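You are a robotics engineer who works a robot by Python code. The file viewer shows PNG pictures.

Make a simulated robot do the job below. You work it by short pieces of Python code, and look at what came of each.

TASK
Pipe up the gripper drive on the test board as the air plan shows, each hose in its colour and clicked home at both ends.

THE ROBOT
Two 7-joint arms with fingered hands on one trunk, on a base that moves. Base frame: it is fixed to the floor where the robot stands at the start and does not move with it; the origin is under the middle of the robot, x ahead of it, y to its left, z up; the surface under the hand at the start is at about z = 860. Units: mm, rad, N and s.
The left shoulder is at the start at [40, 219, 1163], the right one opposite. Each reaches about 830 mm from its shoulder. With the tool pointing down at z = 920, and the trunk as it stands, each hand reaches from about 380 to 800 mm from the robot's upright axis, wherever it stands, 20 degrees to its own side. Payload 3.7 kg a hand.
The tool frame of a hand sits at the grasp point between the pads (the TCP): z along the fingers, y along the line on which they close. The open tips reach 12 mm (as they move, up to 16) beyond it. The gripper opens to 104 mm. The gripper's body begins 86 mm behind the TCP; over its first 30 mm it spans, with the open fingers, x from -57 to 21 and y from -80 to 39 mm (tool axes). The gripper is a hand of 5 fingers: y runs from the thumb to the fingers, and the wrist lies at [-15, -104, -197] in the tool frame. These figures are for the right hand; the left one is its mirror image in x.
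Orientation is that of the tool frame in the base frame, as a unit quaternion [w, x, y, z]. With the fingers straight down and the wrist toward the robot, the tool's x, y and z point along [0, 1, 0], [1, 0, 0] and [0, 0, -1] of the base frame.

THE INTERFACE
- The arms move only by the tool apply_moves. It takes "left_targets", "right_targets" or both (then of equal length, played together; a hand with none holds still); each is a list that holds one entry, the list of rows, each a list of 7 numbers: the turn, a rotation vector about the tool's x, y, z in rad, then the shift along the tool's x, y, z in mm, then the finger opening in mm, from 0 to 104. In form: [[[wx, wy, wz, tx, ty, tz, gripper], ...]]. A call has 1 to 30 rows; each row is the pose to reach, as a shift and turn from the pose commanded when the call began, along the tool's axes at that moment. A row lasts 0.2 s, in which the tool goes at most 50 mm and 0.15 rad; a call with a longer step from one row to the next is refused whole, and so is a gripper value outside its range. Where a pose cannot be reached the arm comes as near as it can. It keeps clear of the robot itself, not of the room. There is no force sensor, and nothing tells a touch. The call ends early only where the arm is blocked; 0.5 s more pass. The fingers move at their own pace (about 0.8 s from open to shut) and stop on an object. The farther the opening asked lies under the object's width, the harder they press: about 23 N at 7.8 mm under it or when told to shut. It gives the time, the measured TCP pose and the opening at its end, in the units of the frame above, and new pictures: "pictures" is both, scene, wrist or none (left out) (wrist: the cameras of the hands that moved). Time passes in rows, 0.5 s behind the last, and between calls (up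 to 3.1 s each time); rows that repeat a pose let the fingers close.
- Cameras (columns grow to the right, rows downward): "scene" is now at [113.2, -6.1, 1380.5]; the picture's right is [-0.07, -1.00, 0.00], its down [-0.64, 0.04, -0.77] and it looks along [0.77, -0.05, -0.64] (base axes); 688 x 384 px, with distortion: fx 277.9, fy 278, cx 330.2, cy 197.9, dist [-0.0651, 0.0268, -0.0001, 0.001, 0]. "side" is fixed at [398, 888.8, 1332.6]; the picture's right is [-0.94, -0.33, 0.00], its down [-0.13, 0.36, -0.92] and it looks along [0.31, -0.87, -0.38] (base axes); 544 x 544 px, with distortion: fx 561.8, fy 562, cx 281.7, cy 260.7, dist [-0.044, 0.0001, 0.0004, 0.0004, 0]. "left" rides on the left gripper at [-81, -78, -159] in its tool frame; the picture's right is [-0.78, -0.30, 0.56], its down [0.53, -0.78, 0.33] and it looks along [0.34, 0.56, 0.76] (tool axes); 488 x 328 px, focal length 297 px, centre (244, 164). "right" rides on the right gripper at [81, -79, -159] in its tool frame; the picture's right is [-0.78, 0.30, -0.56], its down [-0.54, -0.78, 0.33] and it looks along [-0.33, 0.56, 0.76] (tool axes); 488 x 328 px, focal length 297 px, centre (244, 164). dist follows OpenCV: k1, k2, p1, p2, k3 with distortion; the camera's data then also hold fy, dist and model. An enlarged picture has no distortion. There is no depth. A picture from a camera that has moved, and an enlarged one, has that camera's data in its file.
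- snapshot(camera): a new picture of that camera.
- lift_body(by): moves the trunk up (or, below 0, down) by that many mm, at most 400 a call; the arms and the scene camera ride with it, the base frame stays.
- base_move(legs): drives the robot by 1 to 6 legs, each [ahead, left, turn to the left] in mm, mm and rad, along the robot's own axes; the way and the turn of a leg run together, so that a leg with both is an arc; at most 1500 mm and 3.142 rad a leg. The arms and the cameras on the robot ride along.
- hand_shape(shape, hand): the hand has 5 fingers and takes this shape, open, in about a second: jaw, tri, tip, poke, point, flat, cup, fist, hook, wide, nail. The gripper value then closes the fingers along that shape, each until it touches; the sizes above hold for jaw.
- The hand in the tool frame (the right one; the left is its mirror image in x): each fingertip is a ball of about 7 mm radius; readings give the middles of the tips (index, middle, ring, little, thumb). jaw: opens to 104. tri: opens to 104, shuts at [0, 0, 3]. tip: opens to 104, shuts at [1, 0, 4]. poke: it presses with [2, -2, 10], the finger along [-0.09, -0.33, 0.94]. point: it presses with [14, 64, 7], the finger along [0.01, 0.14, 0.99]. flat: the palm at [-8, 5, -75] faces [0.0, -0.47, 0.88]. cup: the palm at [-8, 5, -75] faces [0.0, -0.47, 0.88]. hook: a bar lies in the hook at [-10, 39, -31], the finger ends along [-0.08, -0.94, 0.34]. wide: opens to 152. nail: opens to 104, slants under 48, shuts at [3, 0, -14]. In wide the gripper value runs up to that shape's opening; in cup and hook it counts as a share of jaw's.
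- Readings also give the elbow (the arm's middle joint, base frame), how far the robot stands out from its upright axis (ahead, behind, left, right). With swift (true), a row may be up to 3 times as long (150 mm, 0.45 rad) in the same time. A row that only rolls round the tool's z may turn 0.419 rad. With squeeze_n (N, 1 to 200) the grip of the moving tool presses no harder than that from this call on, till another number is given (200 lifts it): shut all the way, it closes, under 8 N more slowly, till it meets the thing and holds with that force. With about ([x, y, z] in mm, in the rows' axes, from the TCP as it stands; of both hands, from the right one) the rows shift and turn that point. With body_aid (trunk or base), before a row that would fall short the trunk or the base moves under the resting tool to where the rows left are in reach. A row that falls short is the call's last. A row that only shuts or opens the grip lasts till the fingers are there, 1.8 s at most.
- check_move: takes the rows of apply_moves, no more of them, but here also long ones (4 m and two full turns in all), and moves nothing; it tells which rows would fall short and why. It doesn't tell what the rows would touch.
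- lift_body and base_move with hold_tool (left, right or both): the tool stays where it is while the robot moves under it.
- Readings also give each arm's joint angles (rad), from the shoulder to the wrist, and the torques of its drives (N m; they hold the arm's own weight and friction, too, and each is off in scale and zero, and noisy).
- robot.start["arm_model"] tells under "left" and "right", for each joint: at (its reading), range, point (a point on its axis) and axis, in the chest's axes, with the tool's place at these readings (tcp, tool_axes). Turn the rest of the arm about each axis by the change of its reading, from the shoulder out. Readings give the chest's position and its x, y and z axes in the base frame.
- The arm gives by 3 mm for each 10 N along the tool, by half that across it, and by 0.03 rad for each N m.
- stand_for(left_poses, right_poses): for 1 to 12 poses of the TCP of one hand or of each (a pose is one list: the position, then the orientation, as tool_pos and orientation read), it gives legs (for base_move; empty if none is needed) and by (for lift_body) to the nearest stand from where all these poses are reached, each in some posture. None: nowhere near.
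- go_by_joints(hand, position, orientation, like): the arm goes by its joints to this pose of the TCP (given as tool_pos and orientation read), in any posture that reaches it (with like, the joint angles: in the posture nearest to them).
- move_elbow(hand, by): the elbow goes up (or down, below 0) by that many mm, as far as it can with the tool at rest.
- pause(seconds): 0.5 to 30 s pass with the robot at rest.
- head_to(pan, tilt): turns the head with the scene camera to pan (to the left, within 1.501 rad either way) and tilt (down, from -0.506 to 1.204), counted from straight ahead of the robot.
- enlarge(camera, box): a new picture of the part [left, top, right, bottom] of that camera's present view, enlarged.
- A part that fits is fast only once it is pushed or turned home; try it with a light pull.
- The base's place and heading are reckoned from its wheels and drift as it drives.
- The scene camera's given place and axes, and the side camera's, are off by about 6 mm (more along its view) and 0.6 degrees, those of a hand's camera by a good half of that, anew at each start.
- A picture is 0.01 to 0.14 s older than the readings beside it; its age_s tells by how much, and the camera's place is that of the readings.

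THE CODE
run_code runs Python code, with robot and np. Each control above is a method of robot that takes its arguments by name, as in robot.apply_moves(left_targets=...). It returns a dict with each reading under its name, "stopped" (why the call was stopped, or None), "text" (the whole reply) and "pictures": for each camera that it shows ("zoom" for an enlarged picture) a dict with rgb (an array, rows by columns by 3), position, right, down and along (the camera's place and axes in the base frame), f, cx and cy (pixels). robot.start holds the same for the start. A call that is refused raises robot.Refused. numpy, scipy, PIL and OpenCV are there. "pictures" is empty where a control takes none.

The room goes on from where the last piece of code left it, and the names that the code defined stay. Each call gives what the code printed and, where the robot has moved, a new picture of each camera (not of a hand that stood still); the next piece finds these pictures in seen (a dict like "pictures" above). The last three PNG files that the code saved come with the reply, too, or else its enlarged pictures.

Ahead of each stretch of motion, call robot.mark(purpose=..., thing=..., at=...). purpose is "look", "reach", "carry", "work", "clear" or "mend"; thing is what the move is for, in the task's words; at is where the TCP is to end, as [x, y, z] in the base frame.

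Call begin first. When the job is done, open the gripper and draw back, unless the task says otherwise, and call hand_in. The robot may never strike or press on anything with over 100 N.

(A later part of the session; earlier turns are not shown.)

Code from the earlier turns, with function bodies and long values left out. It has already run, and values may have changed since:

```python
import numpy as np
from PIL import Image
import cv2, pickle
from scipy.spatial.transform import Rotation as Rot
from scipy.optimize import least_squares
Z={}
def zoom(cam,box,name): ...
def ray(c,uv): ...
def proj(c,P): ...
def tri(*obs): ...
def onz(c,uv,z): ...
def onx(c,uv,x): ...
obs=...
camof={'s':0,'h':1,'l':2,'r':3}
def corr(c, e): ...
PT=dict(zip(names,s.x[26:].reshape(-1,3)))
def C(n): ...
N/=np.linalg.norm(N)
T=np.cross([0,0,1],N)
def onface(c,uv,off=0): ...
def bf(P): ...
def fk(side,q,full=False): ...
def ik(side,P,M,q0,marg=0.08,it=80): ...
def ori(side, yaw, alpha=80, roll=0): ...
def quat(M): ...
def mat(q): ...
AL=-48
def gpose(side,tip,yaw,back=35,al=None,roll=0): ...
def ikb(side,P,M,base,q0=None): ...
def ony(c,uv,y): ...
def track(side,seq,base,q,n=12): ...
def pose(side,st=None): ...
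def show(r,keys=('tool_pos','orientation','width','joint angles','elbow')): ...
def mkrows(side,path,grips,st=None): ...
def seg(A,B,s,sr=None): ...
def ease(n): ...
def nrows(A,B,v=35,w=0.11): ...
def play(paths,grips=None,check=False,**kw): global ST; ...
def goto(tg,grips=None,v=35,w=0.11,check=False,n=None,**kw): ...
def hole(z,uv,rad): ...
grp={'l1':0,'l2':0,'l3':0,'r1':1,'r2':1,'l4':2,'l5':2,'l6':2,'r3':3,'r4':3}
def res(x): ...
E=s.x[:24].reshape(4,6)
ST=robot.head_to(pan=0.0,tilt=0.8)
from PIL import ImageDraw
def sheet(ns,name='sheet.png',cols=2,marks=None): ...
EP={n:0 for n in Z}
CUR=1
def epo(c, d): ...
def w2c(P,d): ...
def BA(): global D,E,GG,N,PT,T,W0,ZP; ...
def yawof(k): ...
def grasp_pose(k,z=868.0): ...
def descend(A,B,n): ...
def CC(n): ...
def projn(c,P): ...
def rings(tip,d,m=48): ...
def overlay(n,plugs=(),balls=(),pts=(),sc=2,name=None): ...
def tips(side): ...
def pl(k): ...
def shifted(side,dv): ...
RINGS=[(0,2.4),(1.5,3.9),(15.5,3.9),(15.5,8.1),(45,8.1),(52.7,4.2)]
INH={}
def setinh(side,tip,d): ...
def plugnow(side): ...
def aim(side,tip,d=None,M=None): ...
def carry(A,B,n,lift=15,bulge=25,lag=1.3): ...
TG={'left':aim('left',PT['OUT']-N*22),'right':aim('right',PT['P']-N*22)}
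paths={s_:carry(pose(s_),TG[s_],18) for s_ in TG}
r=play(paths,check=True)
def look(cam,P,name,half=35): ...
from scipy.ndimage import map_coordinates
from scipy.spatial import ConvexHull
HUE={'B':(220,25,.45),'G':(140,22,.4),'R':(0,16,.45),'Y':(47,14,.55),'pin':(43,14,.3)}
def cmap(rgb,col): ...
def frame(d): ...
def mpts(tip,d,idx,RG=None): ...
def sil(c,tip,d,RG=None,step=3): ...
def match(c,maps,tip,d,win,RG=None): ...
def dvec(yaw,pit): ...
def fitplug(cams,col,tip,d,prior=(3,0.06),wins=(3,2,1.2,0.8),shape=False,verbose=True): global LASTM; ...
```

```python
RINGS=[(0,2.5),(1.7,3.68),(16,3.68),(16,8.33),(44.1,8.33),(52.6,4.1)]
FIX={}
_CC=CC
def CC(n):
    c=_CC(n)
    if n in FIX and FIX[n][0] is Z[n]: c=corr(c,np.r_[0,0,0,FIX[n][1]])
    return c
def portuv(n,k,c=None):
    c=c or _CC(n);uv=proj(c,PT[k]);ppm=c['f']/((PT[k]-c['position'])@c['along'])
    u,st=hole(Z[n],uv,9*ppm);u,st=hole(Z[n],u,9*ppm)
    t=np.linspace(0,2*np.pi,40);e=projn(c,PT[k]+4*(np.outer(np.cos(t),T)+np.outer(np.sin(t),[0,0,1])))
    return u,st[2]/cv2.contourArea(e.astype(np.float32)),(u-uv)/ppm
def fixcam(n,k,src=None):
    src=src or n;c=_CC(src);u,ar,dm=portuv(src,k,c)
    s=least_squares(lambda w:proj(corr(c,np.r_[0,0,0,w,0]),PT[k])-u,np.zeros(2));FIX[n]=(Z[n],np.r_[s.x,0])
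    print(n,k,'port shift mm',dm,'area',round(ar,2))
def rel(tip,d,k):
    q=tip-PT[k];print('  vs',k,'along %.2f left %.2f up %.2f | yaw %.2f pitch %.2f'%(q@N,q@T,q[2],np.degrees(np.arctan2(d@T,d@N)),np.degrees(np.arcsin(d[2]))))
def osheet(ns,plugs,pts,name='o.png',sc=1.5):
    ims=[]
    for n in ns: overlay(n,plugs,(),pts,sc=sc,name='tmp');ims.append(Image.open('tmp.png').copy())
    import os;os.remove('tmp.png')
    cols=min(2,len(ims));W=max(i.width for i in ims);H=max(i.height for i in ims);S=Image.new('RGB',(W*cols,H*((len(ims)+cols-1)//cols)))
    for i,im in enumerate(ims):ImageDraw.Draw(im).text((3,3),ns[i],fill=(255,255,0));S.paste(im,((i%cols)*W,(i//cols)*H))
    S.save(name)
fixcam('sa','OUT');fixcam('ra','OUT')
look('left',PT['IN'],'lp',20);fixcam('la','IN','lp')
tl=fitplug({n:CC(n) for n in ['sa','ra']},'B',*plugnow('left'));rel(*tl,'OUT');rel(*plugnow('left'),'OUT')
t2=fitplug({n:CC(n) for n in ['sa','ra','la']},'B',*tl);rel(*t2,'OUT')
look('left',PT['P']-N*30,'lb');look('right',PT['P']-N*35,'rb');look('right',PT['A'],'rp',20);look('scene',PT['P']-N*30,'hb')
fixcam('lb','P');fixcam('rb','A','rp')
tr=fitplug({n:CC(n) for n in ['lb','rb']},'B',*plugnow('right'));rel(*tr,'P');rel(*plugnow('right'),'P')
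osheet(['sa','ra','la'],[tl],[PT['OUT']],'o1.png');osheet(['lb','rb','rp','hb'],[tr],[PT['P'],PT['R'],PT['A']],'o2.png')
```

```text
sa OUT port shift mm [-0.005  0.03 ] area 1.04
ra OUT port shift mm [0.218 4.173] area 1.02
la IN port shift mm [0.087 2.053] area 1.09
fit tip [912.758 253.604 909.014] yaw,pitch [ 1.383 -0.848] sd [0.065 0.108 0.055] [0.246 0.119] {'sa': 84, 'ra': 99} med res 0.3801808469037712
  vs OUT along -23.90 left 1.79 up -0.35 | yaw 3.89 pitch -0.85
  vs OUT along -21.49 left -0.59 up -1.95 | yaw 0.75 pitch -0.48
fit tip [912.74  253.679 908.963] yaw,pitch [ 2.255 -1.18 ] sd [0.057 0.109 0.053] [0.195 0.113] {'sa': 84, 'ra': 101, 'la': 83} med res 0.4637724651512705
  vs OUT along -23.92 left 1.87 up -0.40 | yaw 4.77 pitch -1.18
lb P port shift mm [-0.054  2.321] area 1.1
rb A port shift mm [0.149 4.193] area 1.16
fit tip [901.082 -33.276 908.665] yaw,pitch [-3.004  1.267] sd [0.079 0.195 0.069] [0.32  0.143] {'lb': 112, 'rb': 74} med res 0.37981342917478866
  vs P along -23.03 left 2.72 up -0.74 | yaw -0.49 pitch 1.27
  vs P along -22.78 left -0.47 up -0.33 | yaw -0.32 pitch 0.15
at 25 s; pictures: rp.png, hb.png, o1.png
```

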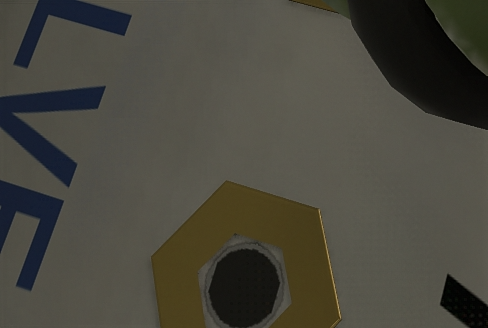

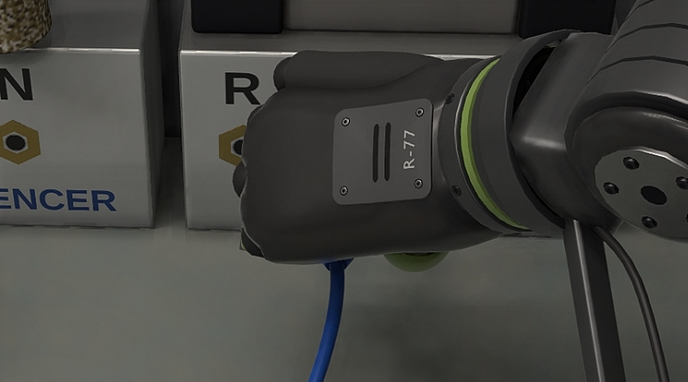

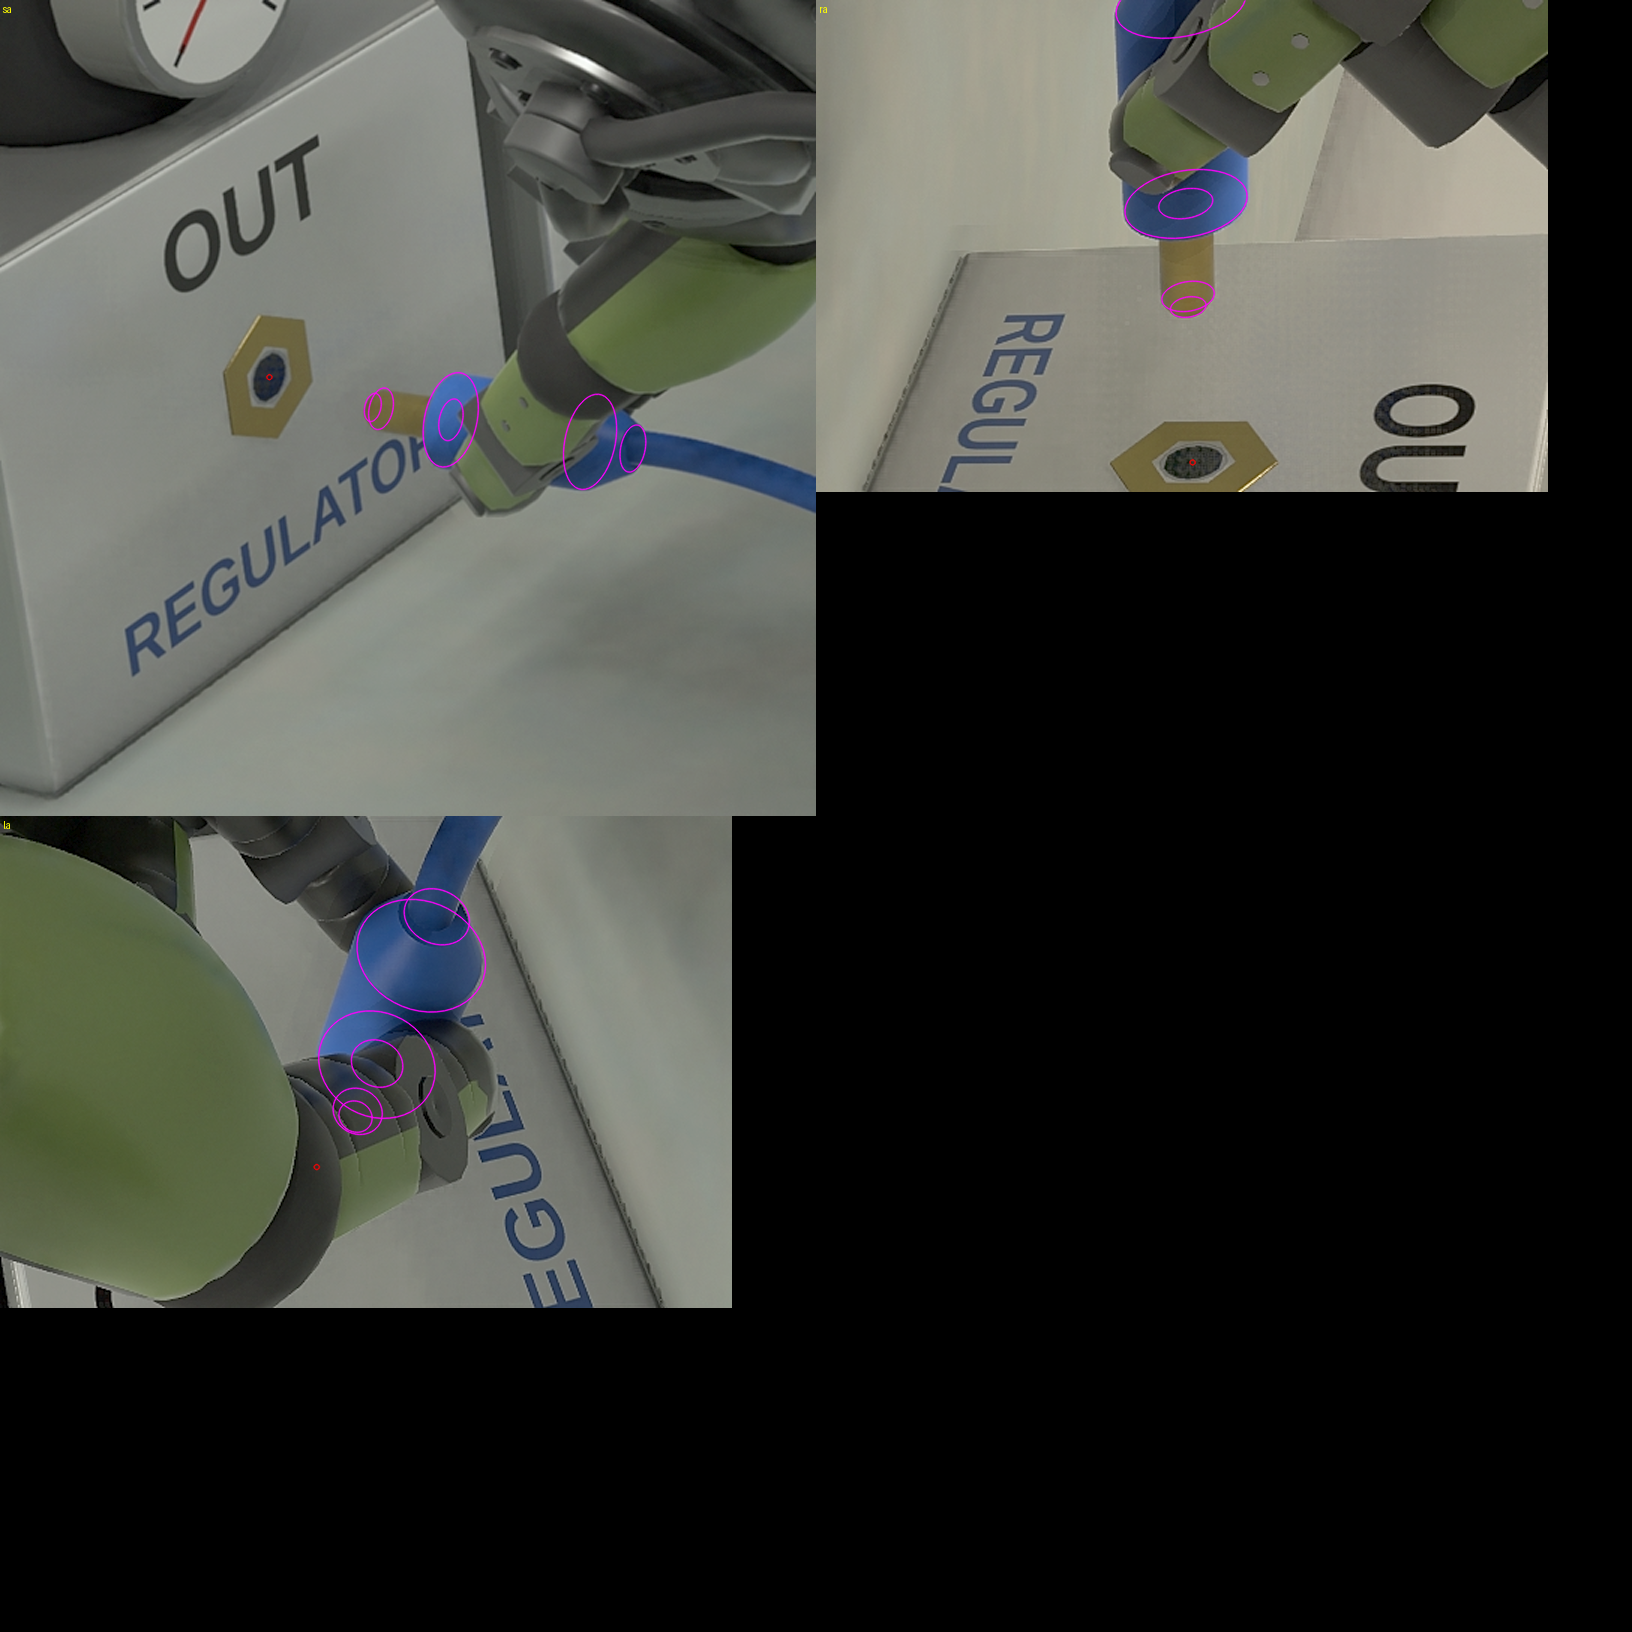

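```python
import itertools
cnt=itertools.count(100)
def addports(cam,ks):
    g=max(grp.values())+1
    for k in ks:
        n={'scene':'h'}.get(cam,cam[0])+str(next(cnt))
        if look(cam,PT[k],n,20) is None: continue
        import os;os.remove(n+'.png')
        u,ar,dm=portuv(n,k);ok=0.9<ar<1.3;print(cam,k,dm,round(ar,2),ok)
        if ok: obs[k][n]=tuple(u);EP[n]=CUR;grp[n]=g
addports('left',['IN','R','P','A']);addports('right',['OUT','IN','R','A'])
BA();print(GG[-2:])
fixcam('sa','OUT');fixcam('ra','OUT');fixcam('la','IN','lp');fixcam('lb','P');fixcam('rb','A','rp')
tl=fitplug({n:CC(n) for n in ['sa','ra']},'B',*tl);rel(*tl,'OUT')
tl=fitplug({n:CC(n) for n in ['sa','ra','la']},'B',*tl);rel(*tl,'OUT');rel(*plugnow('left'),'OUT')
tr=fitplug({n:CC(n) for n in ['lb','rb']},'B',*tr);rel(*tr,'P');rel(*plugnow('right'),'P')
osheet(['lb','rb','la','ra'],[tr,tl],[PT['P'],PT['R'],PT['OUT']],'o2.png')
```

```text
left IN [0.084 2.053] 1.09 True
left R [-0.007  2.275] 1.07 True
left P [-0.031  2.295] 1.1 True
left A [-0.028  2.27 ] 1.13 True
right OUT [0.281 4.174] 1.03 True
right IN [0.341 3.615] 1.12 True
right R [0.318 3.757] 1.13 True
right A [0.15  4.191] 1.16 True
E [[-4.258  1.793 -2.063  0.002  0.001  0.001]
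 [-1.675  0.306 13.352  0.004 -0.009  0.004]
 [-1.75   0.119 -6.625  0.004 -0.004 -0.   ]
 [-0.412 -1.786  1.008  0.005 -0.    -0.007]] 
D [[ 0.     0.     0.   ]
 [ 0.676  1.114 -0.001]] z 867.569986963462 909.5257062270955 rms 0.42148518504005933 yaw -2.510170674268486
OUT [938.356 250.013 909.451]
IN [932.234 109.799 909.531]
R [927.763   7.35  909.524]
P [925.758 -37.645 909.519]
A [923.783 -82.644 909.531]
B [ 921.804 -127.536  909.517]
OPEN [ 916.862 -240.042  909.535]
SHUT [ 910.734 -380.75   909.597]
[[-0.074  0.074 -0.01  -0.     0.     0.   ]
 [-0.148 -0.195  0.117  0.002 -0.001 -0.   ]]
sa OUT port shift mm [-0.009  0.044] area 1.04
ra OUT port shift mm [0.37  0.953] area 1.01
la IN port shift mm [ 0.083 -0.189] area 1.09
lb P port shift mm [-0.053 -0.158] area 1.1
rb A port shift mm [0.231 0.715] area 1.14
fit tip [914.575 252.828 909.061] yaw,pitch [ 1.406 -0.851] sd [0.062 0.108 0.056] [0.244 0.121] {'sa': 84, 'ra': 99} med res 0.3682501986264702
  vs OUT along -23.88 left 1.77 up -0.39 | yaw 3.92 pitch -0.85
fit tip [914.434 252.925 909.067] yaw,pitch [ 2.595 -0.995] sd [0.062 0.115 0.055] [0.223 0.114] {'sa': 82, 'ra': 99, 'la': 82} med res 0.5699628496259864
  vs OUT along -24.03 left 1.86 up -0.38 | yaw 5.11 pitch -1.00
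  vs OUT along -23.32 left 0.09 up -2.04 | yaw 0.75 pitch -0.48
fit tip [902.656 -33.876 908.742] yaw,pitch [-3.253  1.199] sd [0.08  0.184 0.067] [0.304 0.139] {'lb': 115, 'rb': 73} med res 0.3485029165115202
  vs P along -23.24 left 2.75 up -0.78 | yaw -0.74 pitch 1.20
  vs P along -24.60 left 0.09 up -0.45 | yaw -0.32 pitch 0.15
at 25 s; pictures: o2.png
```

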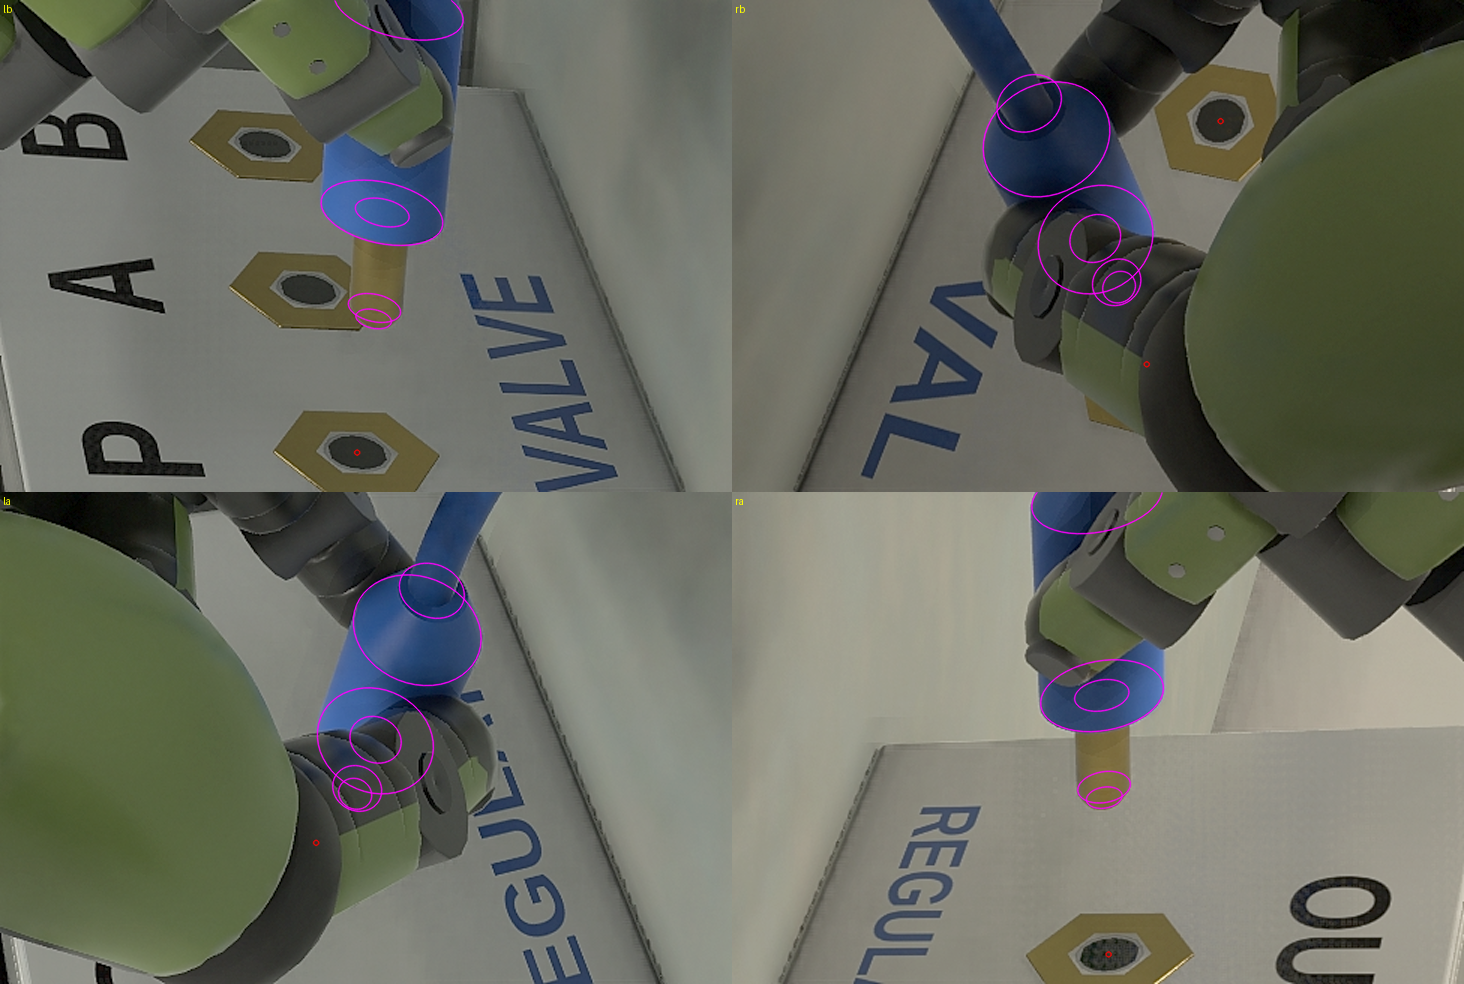

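```python
setinh('left',tl[0],dvec(np.radians(1.0),np.radians(-1.2)));setinh('right',*tr)
TG={'left':aim('left',PT['OUT']-N*8,M=pose('left')[1]),'right':aim('right',PT['P']-N*8,M=pose('right')[1])}
goto(TG,n=3)
def meas(side,k,col,cams,own=None,sheet_='o.png',ref={}):
    tip,d=plugnow(side);rel(tip,d,k);ns=[]
    for cam in cams:
        n={'scene':'h'}.get(cam,cam[0])+'m'+side[0]
        if look(cam,tip-d*20,n,38) is None: continue
        if cam in ref:
            look(cam,PT[ref[cam]],n+'p',20);fixcam(n,ref[cam],n+'p');os.remove(n+'p.png')
        else: fixcam(n,k)
        ns.append(n);os.remove(n+'.png')
    t=fitplug({n:CC(n) for n in ns},col,tip,d,prior=(2,0.02));rel(*t,k);osheet(ns,[t],[PT[k]],sheet_);return t
import os
tl=meas('left','OUT','B',['side','right'],sheet_='o1.png');tr=meas('right','P','B',['left','right'],sheet_='o2.png',ref={'right':'A'})
```

```text
stopped: None clock 26.2 base [217.8, 1.9, 0.0] chest [222.5, 1.6, 1163.9] out [690.0, 342.0, 493.0, 412.0]
  left [893.9, 247.9, 914.6] [0.016, 0.93, -0.039, 0.364] 9.9 [1.375, 0.785, -1.538, 1.08, 2.279, -0.731, -2.028] [494.3, 428.3, 1119.3] tips [-0.7, 10.6, 4.0] [-1.1, -15.7, 3.4]
  right [878.7, -38.1, 914.5] [0.348, 0.013, 0.937, -0.005] 15.8 [1.522, 0.449, -1.794, 1.299, 1.553, -0.398, -0.913] [551.9, -339.2, 1145.5] tips [0.8, 12.8, 3.4] [0.5, -12.1, 1.8]
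  vs OUT along -6.56 left -0.75 up 2.14 | yaw 0.23 pitch 0.07
sml OUT port shift mm [0.031 0.111] area 1.04
rml OUT port shift mm [-1.156  0.197] area 0.98
fit tip [931.304 249.762 910.495] yaw,pitch [-2.04  0.87] sd [0.079 0.166 0.058] [0.323 0.124] {'sml': 73, 'rml': 112} med res 0.4447053374110172
  vs OUT along -7.03 left -0.56 up 1.04 | yaw 0.47 pitch 0.87
  vs P along -6.55 left -1.45 up -0.93 | yaw 0.31 pitch -0.15
lmr P port shift mm [-1.001  0.339] area 1.09
rmr A port shift mm [-0.008 -1.366] area 1.11
fit tip [918.254 -37.838 908.589] yaw,pitch [-2.294 -0.346] sd [0.078 0.191 0.065] [0.309 0.122] {'lmr': 137, 'rmr': 66} med res 0.3230600019858584
  vs P along -7.49 left -0.52 up -0.93 | yaw 0.22 pitch -0.35
at 26 s; pictures: scene, right, left, side, o1.png, o2.png
```

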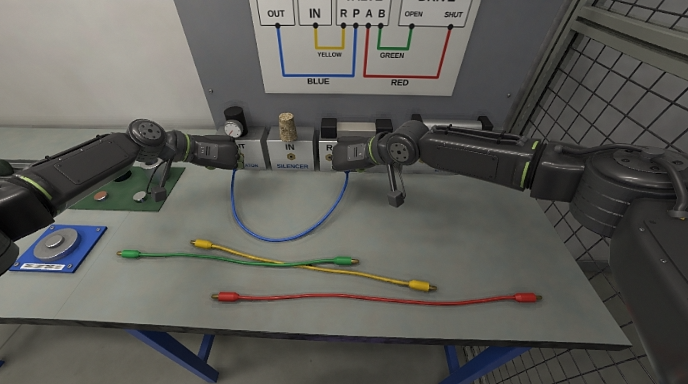

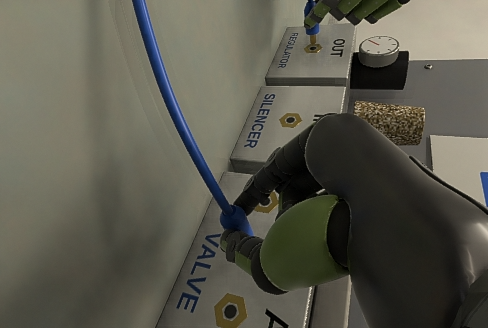

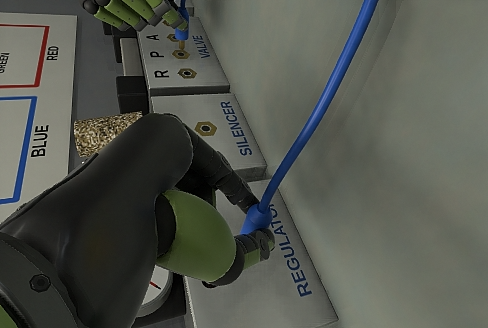

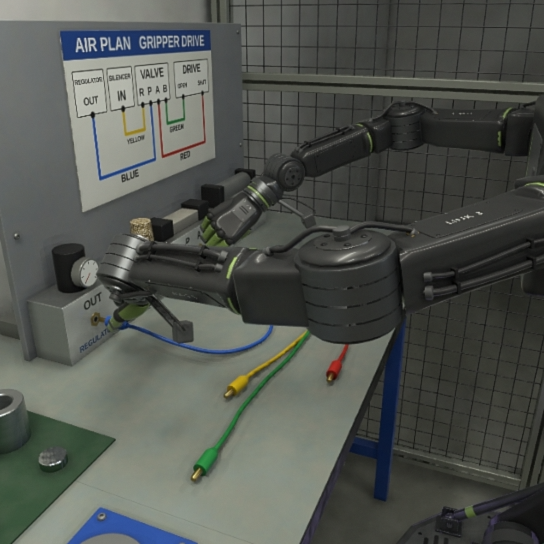

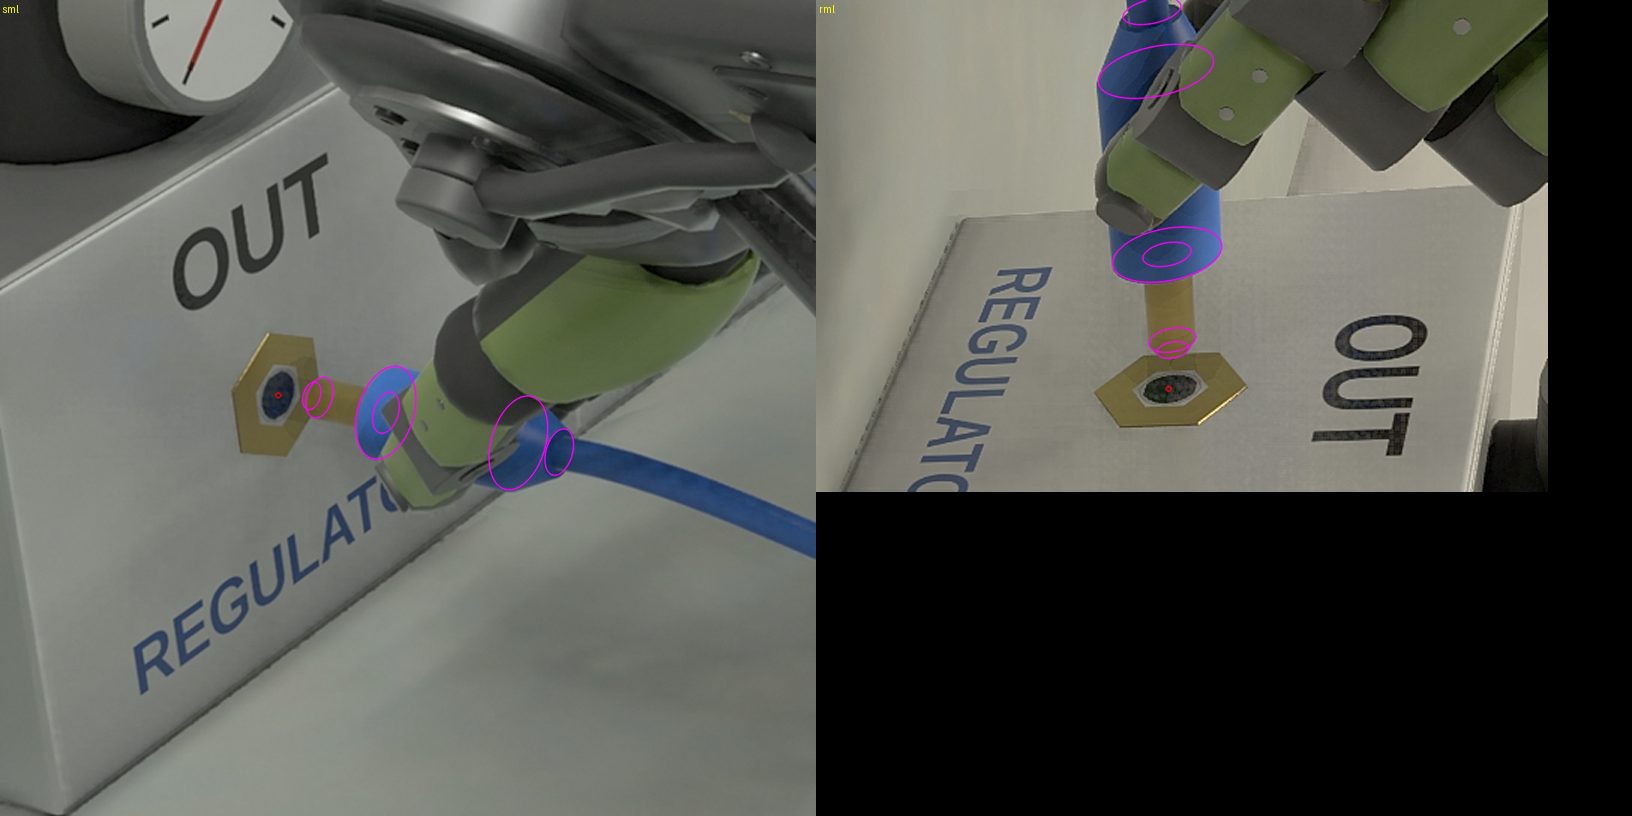

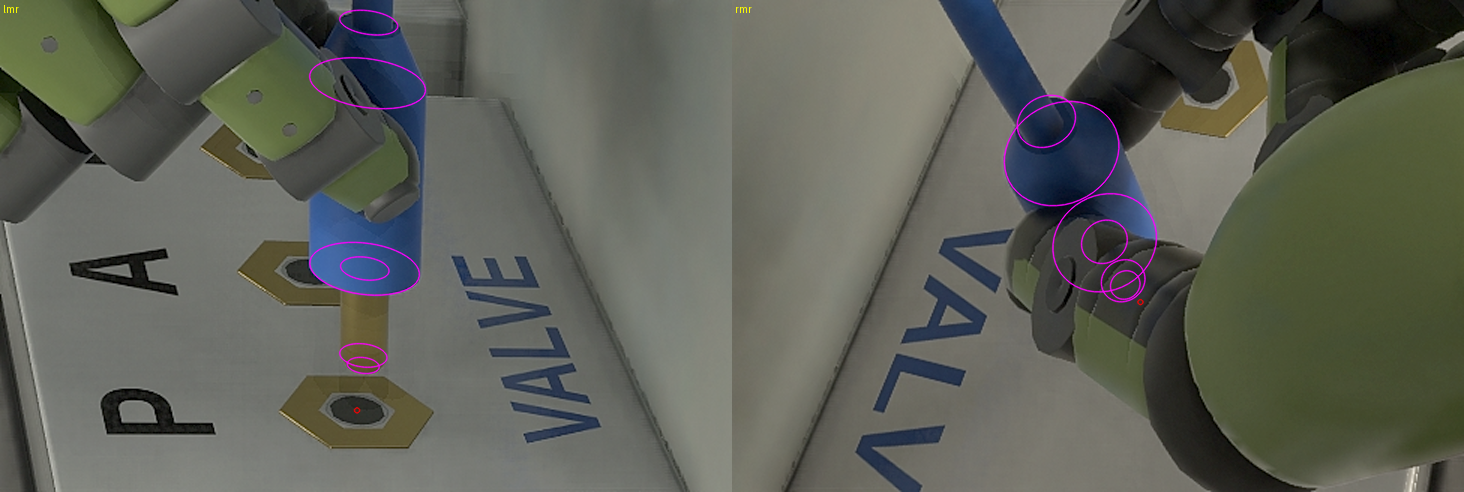

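```python
def pushpath(side,t,k,depth,step=4.0):
    tip,d=t;P,M=pose(side);q=tip-PT[k];a0=q@N;lat=q-a0*N
    n=int(np.ceil((depth-a0-2)/step));al=np.r_[a0+1,a0+2,np.linspace(a0+2,depth,n+1)[1:]]
    return [(P-lat+N*(a-a0),M) for a in al]
setinh('left',*tl);setinh('right',*tr)
robot.mark(purpose='work',thing='blue hose: push both plugs home in OUT and P',at=[float(x) for x in pose('left')[0]+N*24])
pl_=pushpath('left',tl,'OUT',17.5);pr_=pushpath('right',tr,'P',17.5);print(len(pl_),len(pr_))
play({'left':pl_,'right':pr_})
def seated(side,k,col,cams,sheet_='o.png',fit=True):
    tip,d=plugnow(side);rel(tip,d,k);ns=[]
    for cam in cams:
        n={'scene':'h'}.get(cam,cam[0])+'m'+side[0]
        if look(cam,PT[k]-N*12,n,32) is None: continue
        ns.append(n);os.remove(n+'.png')
    osheet(ns,[],[],sheet_)
seated('left','OUT','B',['side','right'],'o1.png');seated('right','P','B',['left','right'],'o2.png')
print(ST['left_joint torques'],ST['right_joint torques'])
```

```text
8 8
stopped: None clock 28.3 base [217.5, 1.9, 0.0] chest [218.0, 1.1, 1162.6] out [709.0, 344.0, 470.0, 393.0]
  left [913.3, 249.3, 914.3] [0.016, 0.931, -0.04, 0.362] 9.0 [1.365, 0.688, -1.496, 0.899, 2.295, -0.808, -2.093] [514.5, 407.0, 1113.7] tips [-2.1, 9.4, 3.6] [-1.5, -13.3, 1.6]
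  right [896.4, -35.6, 915.3] [0.347, 0.011, 0.938, -0.003] 15.8 [1.473, 0.391, -1.709, 1.152, 1.686, -0.457, -1.115] [557.9, -323.0, 1132.6] tips [1.8, 11.1, 3.2] [2.6, -12.2, 2.2]
  vs OUT along 12.27 left 1.62 up 0.58 | yaw 0.36 pitch 0.62
  vs P along 10.06 left 2.97 up -0.23 | yaw 0.51 pitch -0.50
[19.11, -0.25, 6.8, -0.09, 0.56, 2.06, -0.05] [29.39, 2.24, 5.93, -1.18, -0.72, 1.14, -0.15]
at 28 s; pictures: scene, right, left, side, o1.png, o2.png
```

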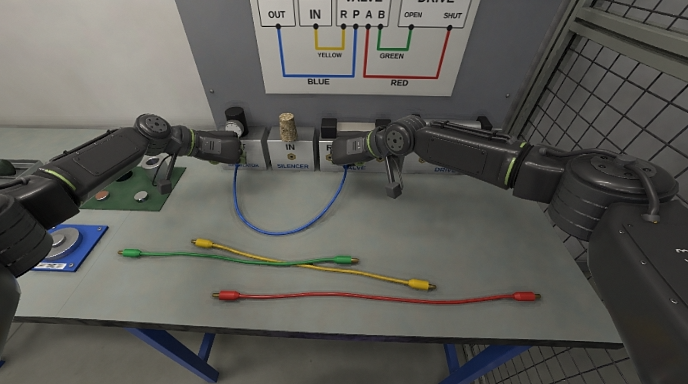

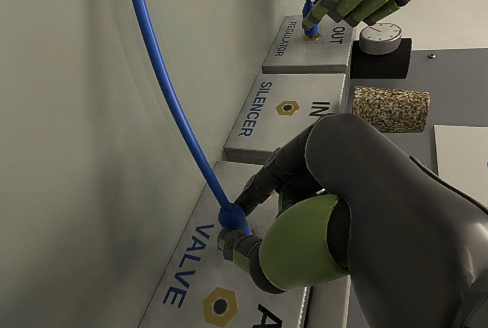

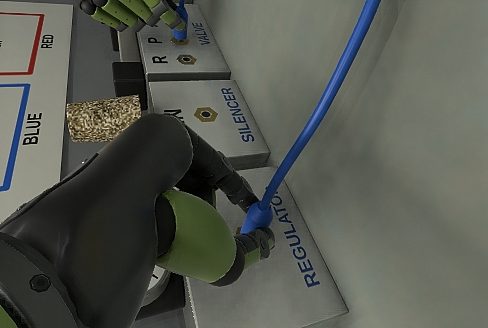

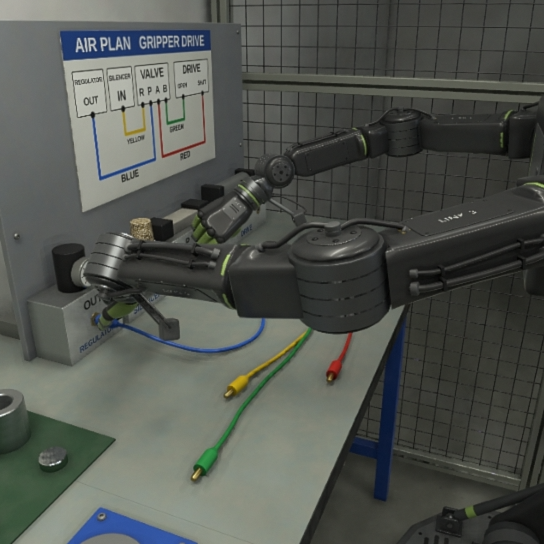

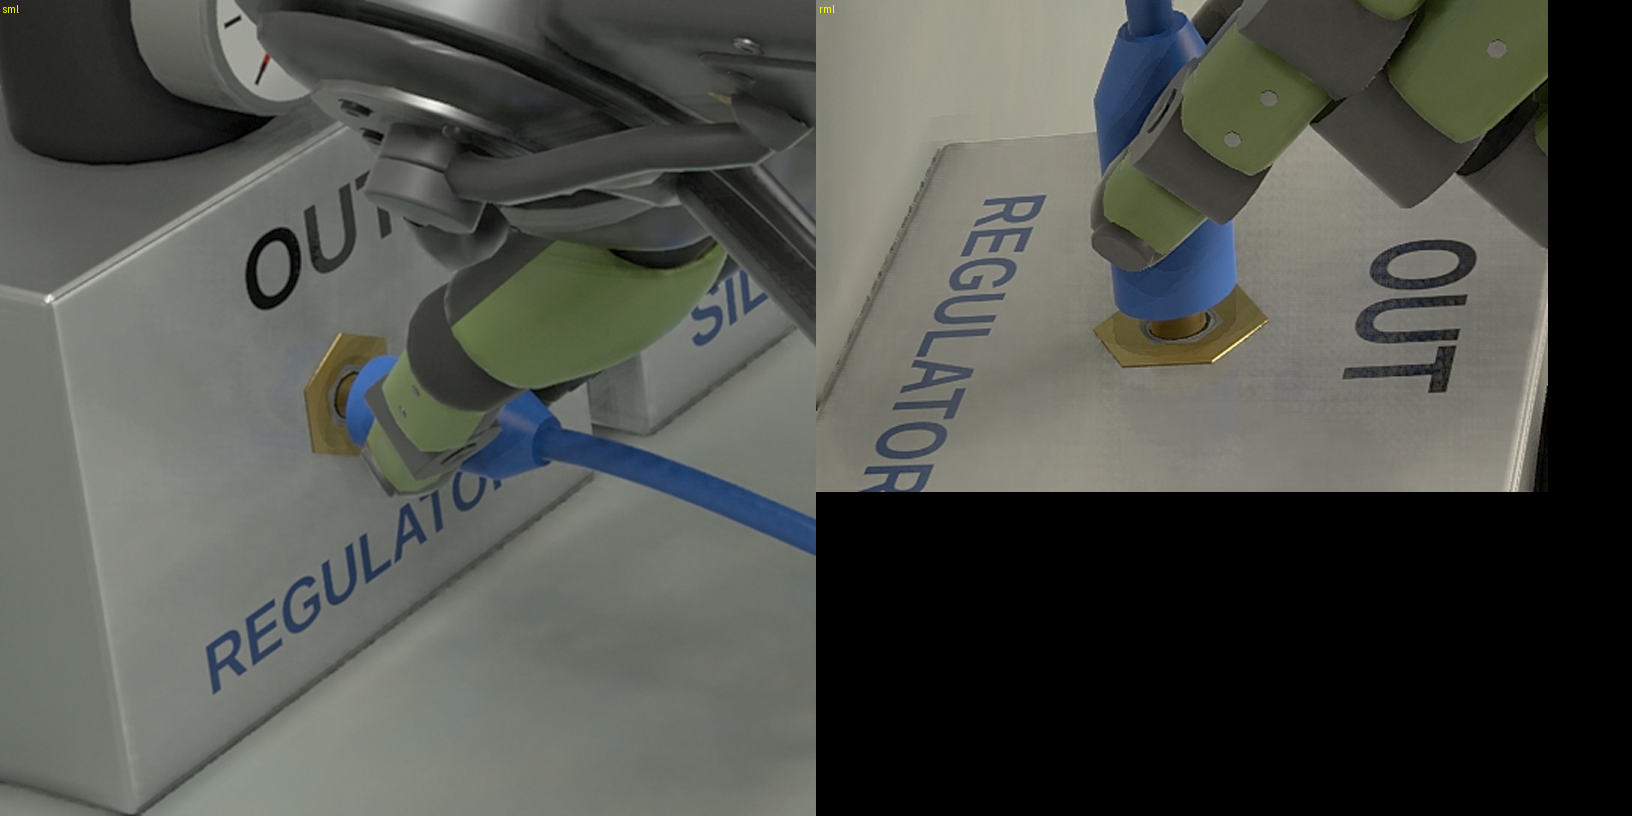

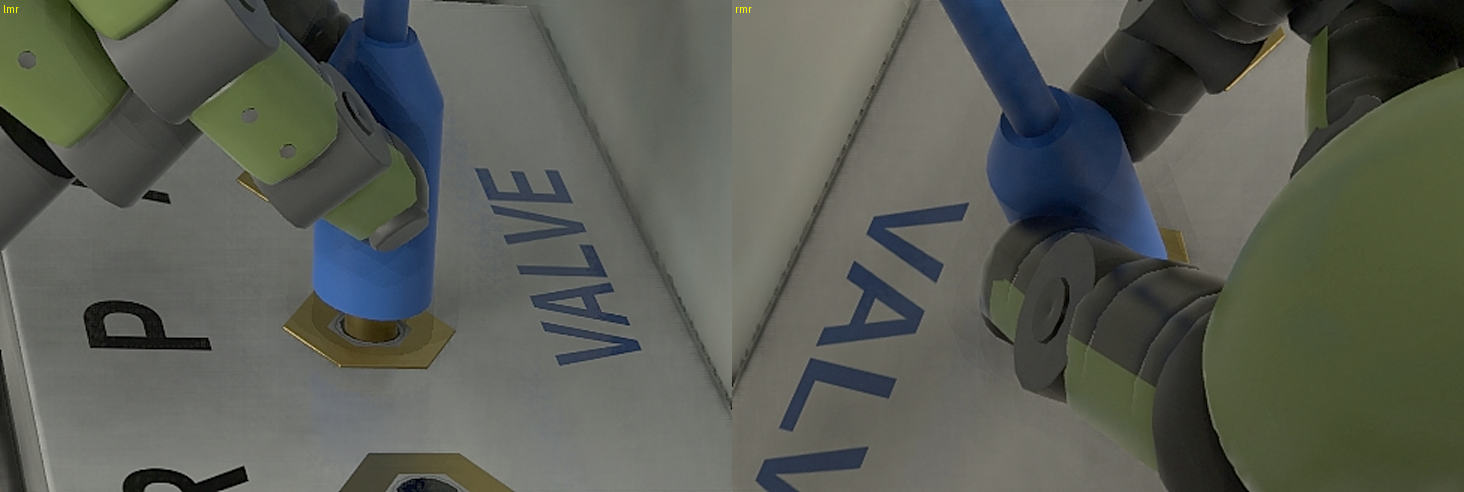

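```python
def gap(side,k,col,cam,ref,sheet_='o.png',a0=12):
    n=cam[0]+'g'+side[0] if cam!='scene' else 'hg'+side[0]
    look(cam,PT[k]-N*15,n,32);os.remove(n+'.png')
    if ref: look(cam,PT[ref],n+'p',20);fixcam(n,ref,n+'p');os.remove(n+'p.png')
    c=CC(n);mp=cmap(c['rgb'],col);best=[]
    # plug on the port axis: scan the depth at which the front edge of the body fits
    a,b=frame(N);t=np.linspace(0,2*np.pi,120)
    for dep in np.arange(4,19,0.1):
        R_=PT[k]+N*(dep-16)+8.2*(np.outer(np.cos(t),a)+np.outer(np.sin(t),b));v=(R_-c['position']);nn=(R_-(PT[k]+N*(dep-16)))/8.2
        cs=(nn*v).sum(1)/np.linalg.norm(v,axis=1);sel=cs<-0.6*np.abs(cs).max()
        f=lambda Q: map_coordinates(mp,projn(c,Q[sel])[:,::-1].T,order=1).mean()
        best.append((f(R_-N*0.6)-f(R_+N*0.6),dep))
    s_,dep=max(best);print(side,k,'depth %.1f gap %.1f score %.2f'%(dep,16-dep,s_));return n,dep
def force(side,r1,r0):
    q=np.array(r1[side+'_joint angles']);p,m,pts,axs=fk(side,q,True);J=np.cross(axs,(p-pts)/1000)
    dt=np.array(r1[side+'_joint torques'])-np.array(r0[side+'_joint torques'])
    w=np.array([.5,.5,.7,1,2,2,2]);return np.linalg.lstsq(J*w[:,None],dt*w,rcond=None)[0]
gap('left','OUT','B','right','IN');gap('right','P','B','left','R')
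R0=ST
def along(dist,n,sides=('left','right'),**kw):
    return play({s_:[shifted(s_,N*dist*(i+1)/n) for i in range(n)] for s_ in sides},**kw)
along(7,3)
print(force('left',ST,R0),force('right',ST,R0));rel(*plugnow('left'),'OUT');rel(*plugnow('right'),'P')
n1,d1=gap('left','OUT','B','right','IN');n2,d2=gap('right','P','B','left','R')
osheet([n1,n2],[],[],'o1.png')
```

```text
rgl IN port shift mm [-0.842  0.733] area 1.1
left OUT depth 10.5 gap 5.5 score 0.97
lgr R port shift mm [0.527 0.287] area 1.03
right P depth 10.4 gap 5.6 score 1.00
stopped: None clock 29.3 base [217.5, 1.9, 0.0] chest [216.0, 1.8, 1164.2] out [711.0, 345.0, 462.0, 387.0]
  left [915.5, 248.6, 913.6] [0.015, 0.931, -0.042, 0.361] 9.3 [1.363, 0.656, -1.484, 0.84, 2.3, -0.84, -2.114] [519.2, 394.5, 1112.3] tips [-2.6, 10.7, 4.8] [-3.3, -13.1, 1.8]
  right [899.1, -34.9, 916.2] [0.346, 0.011, 0.938, -0.004] 14.9 [1.459, 0.377, -1.682, 1.112, 1.719, -0.48, -1.169] [555.9, -318.1, 1128.9] tips [2.6, 12.5, 3.3] [3.2, -11.6, 2.3]
[ 8.139 -0.135  0.504] [ 3.425 -1.892  1.701]
  vs OUT along 14.50 left 0.92 up -0.18 | yaw 0.19 pitch 0.51
  vs P along 12.72 left 3.75 up 0.60 | yaw 0.47 pitch -0.60
rgl IN port shift mm [0.281 1.058] area 1.1
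left OUT depth 12.6 gap 3.4 score 0.99
lgr R port shift mm [0.717 0.363] area 1.02
right P depth 11.7 gap 4.3 score 1.00
at 29 s; pictures: scene, left, side, o1.png
```

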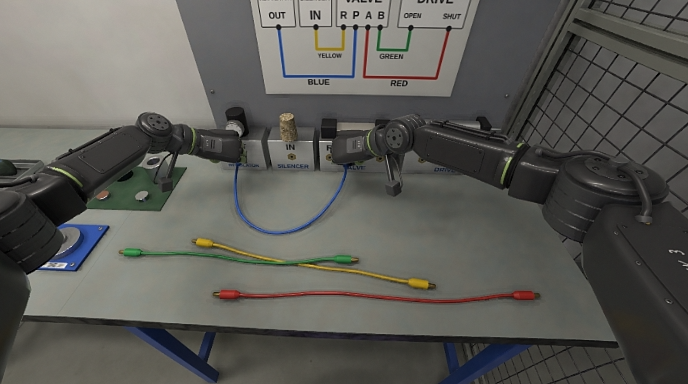

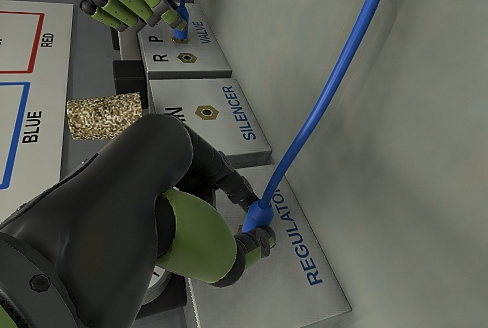

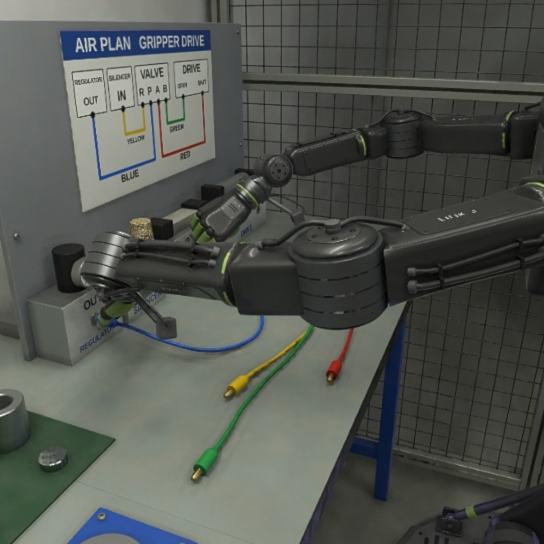

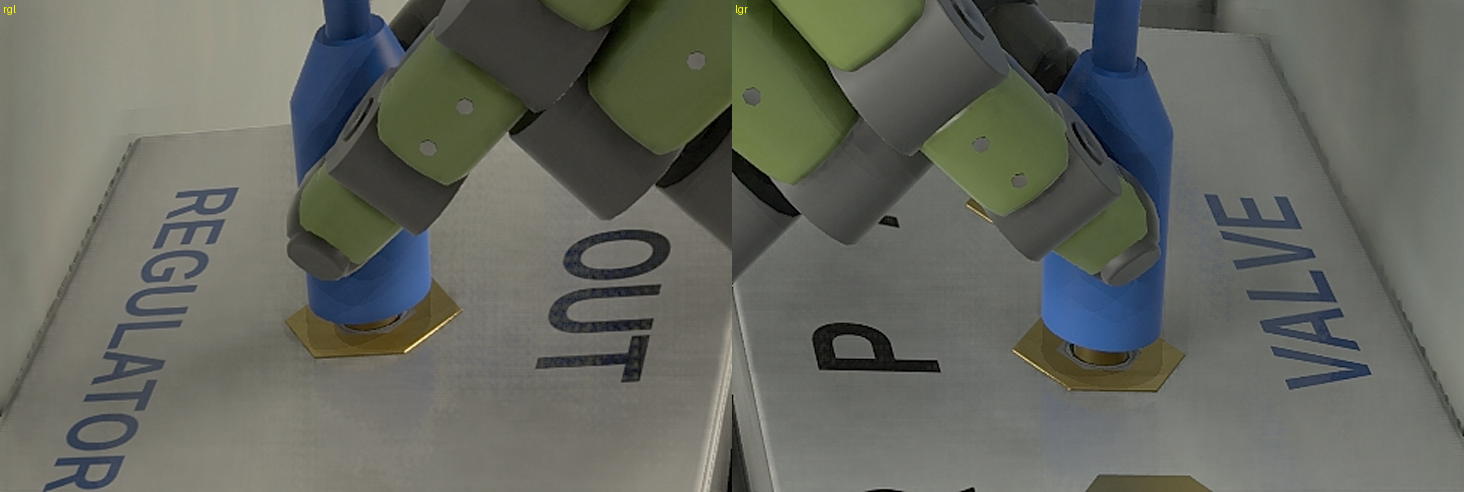

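```python
play({'left':[shifted('left',N*7*(i+1)/3) for i in range(3)],'right':[shifted('right',(N*8-T*1.5)*(i+1)/3) for i in range(3)]})
print(force('left',ST,R0),force('right',ST,R0));rel(*plugnow('left'),'OUT');rel(*plugnow('right'),'P')
n1,d1=gap('left','OUT','B','right','IN');n2,d2=gap('right','P','B','left','R')
osheet([n1,n2],[],[],'o1.png')
```

```text
stopped: None clock 30.2 base [217.6, 1.9, 0.0] chest [214.7, 1.6, 1163.6] out [715.0, 346.0, 454.0, 380.0]
  left [919.0, 246.6, 914.7] [0.015, 0.931, -0.042, 0.361] 10.2 [1.363, 0.628, -1.473, 0.789, 2.302, -0.859, -2.131] [520.1, 387.6, 1110.6] tips [-2.3, 9.1, 4.1] [-4.4, -14.1, 2.3]
  right [905.8, -37.0, 917.2] [0.345, 0.01, 0.938, -0.003] 14.8 [1.443, 0.358, -1.651, 1.061, 1.751, -0.504, -1.232] [557.2, -311.3, 1122.4] tips [2.6, 12.5, 3.3] [3.5, -12.2, 1.7]
[ 9.662 -0.253  0.353] [ 5.648 -1.463  2.079]
  vs OUT along 18.09 left -0.92 up 0.92 | yaw 0.19 pitch 0.51
  vs P along 19.48 left 2.05 up 1.52 | yaw 0.62 pitch -0.71
rgl IN port shift mm [ 0.637 -0.071] area 1.1
left OUT depth 16.4 gap -0.4 score 0.94
lgr R port shift mm [-1.013  0.047] area 0.71
right P depth 16.7 gap -0.7 score 0.80
at 30 s; pictures: scene, right, left, side, o1.png
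```

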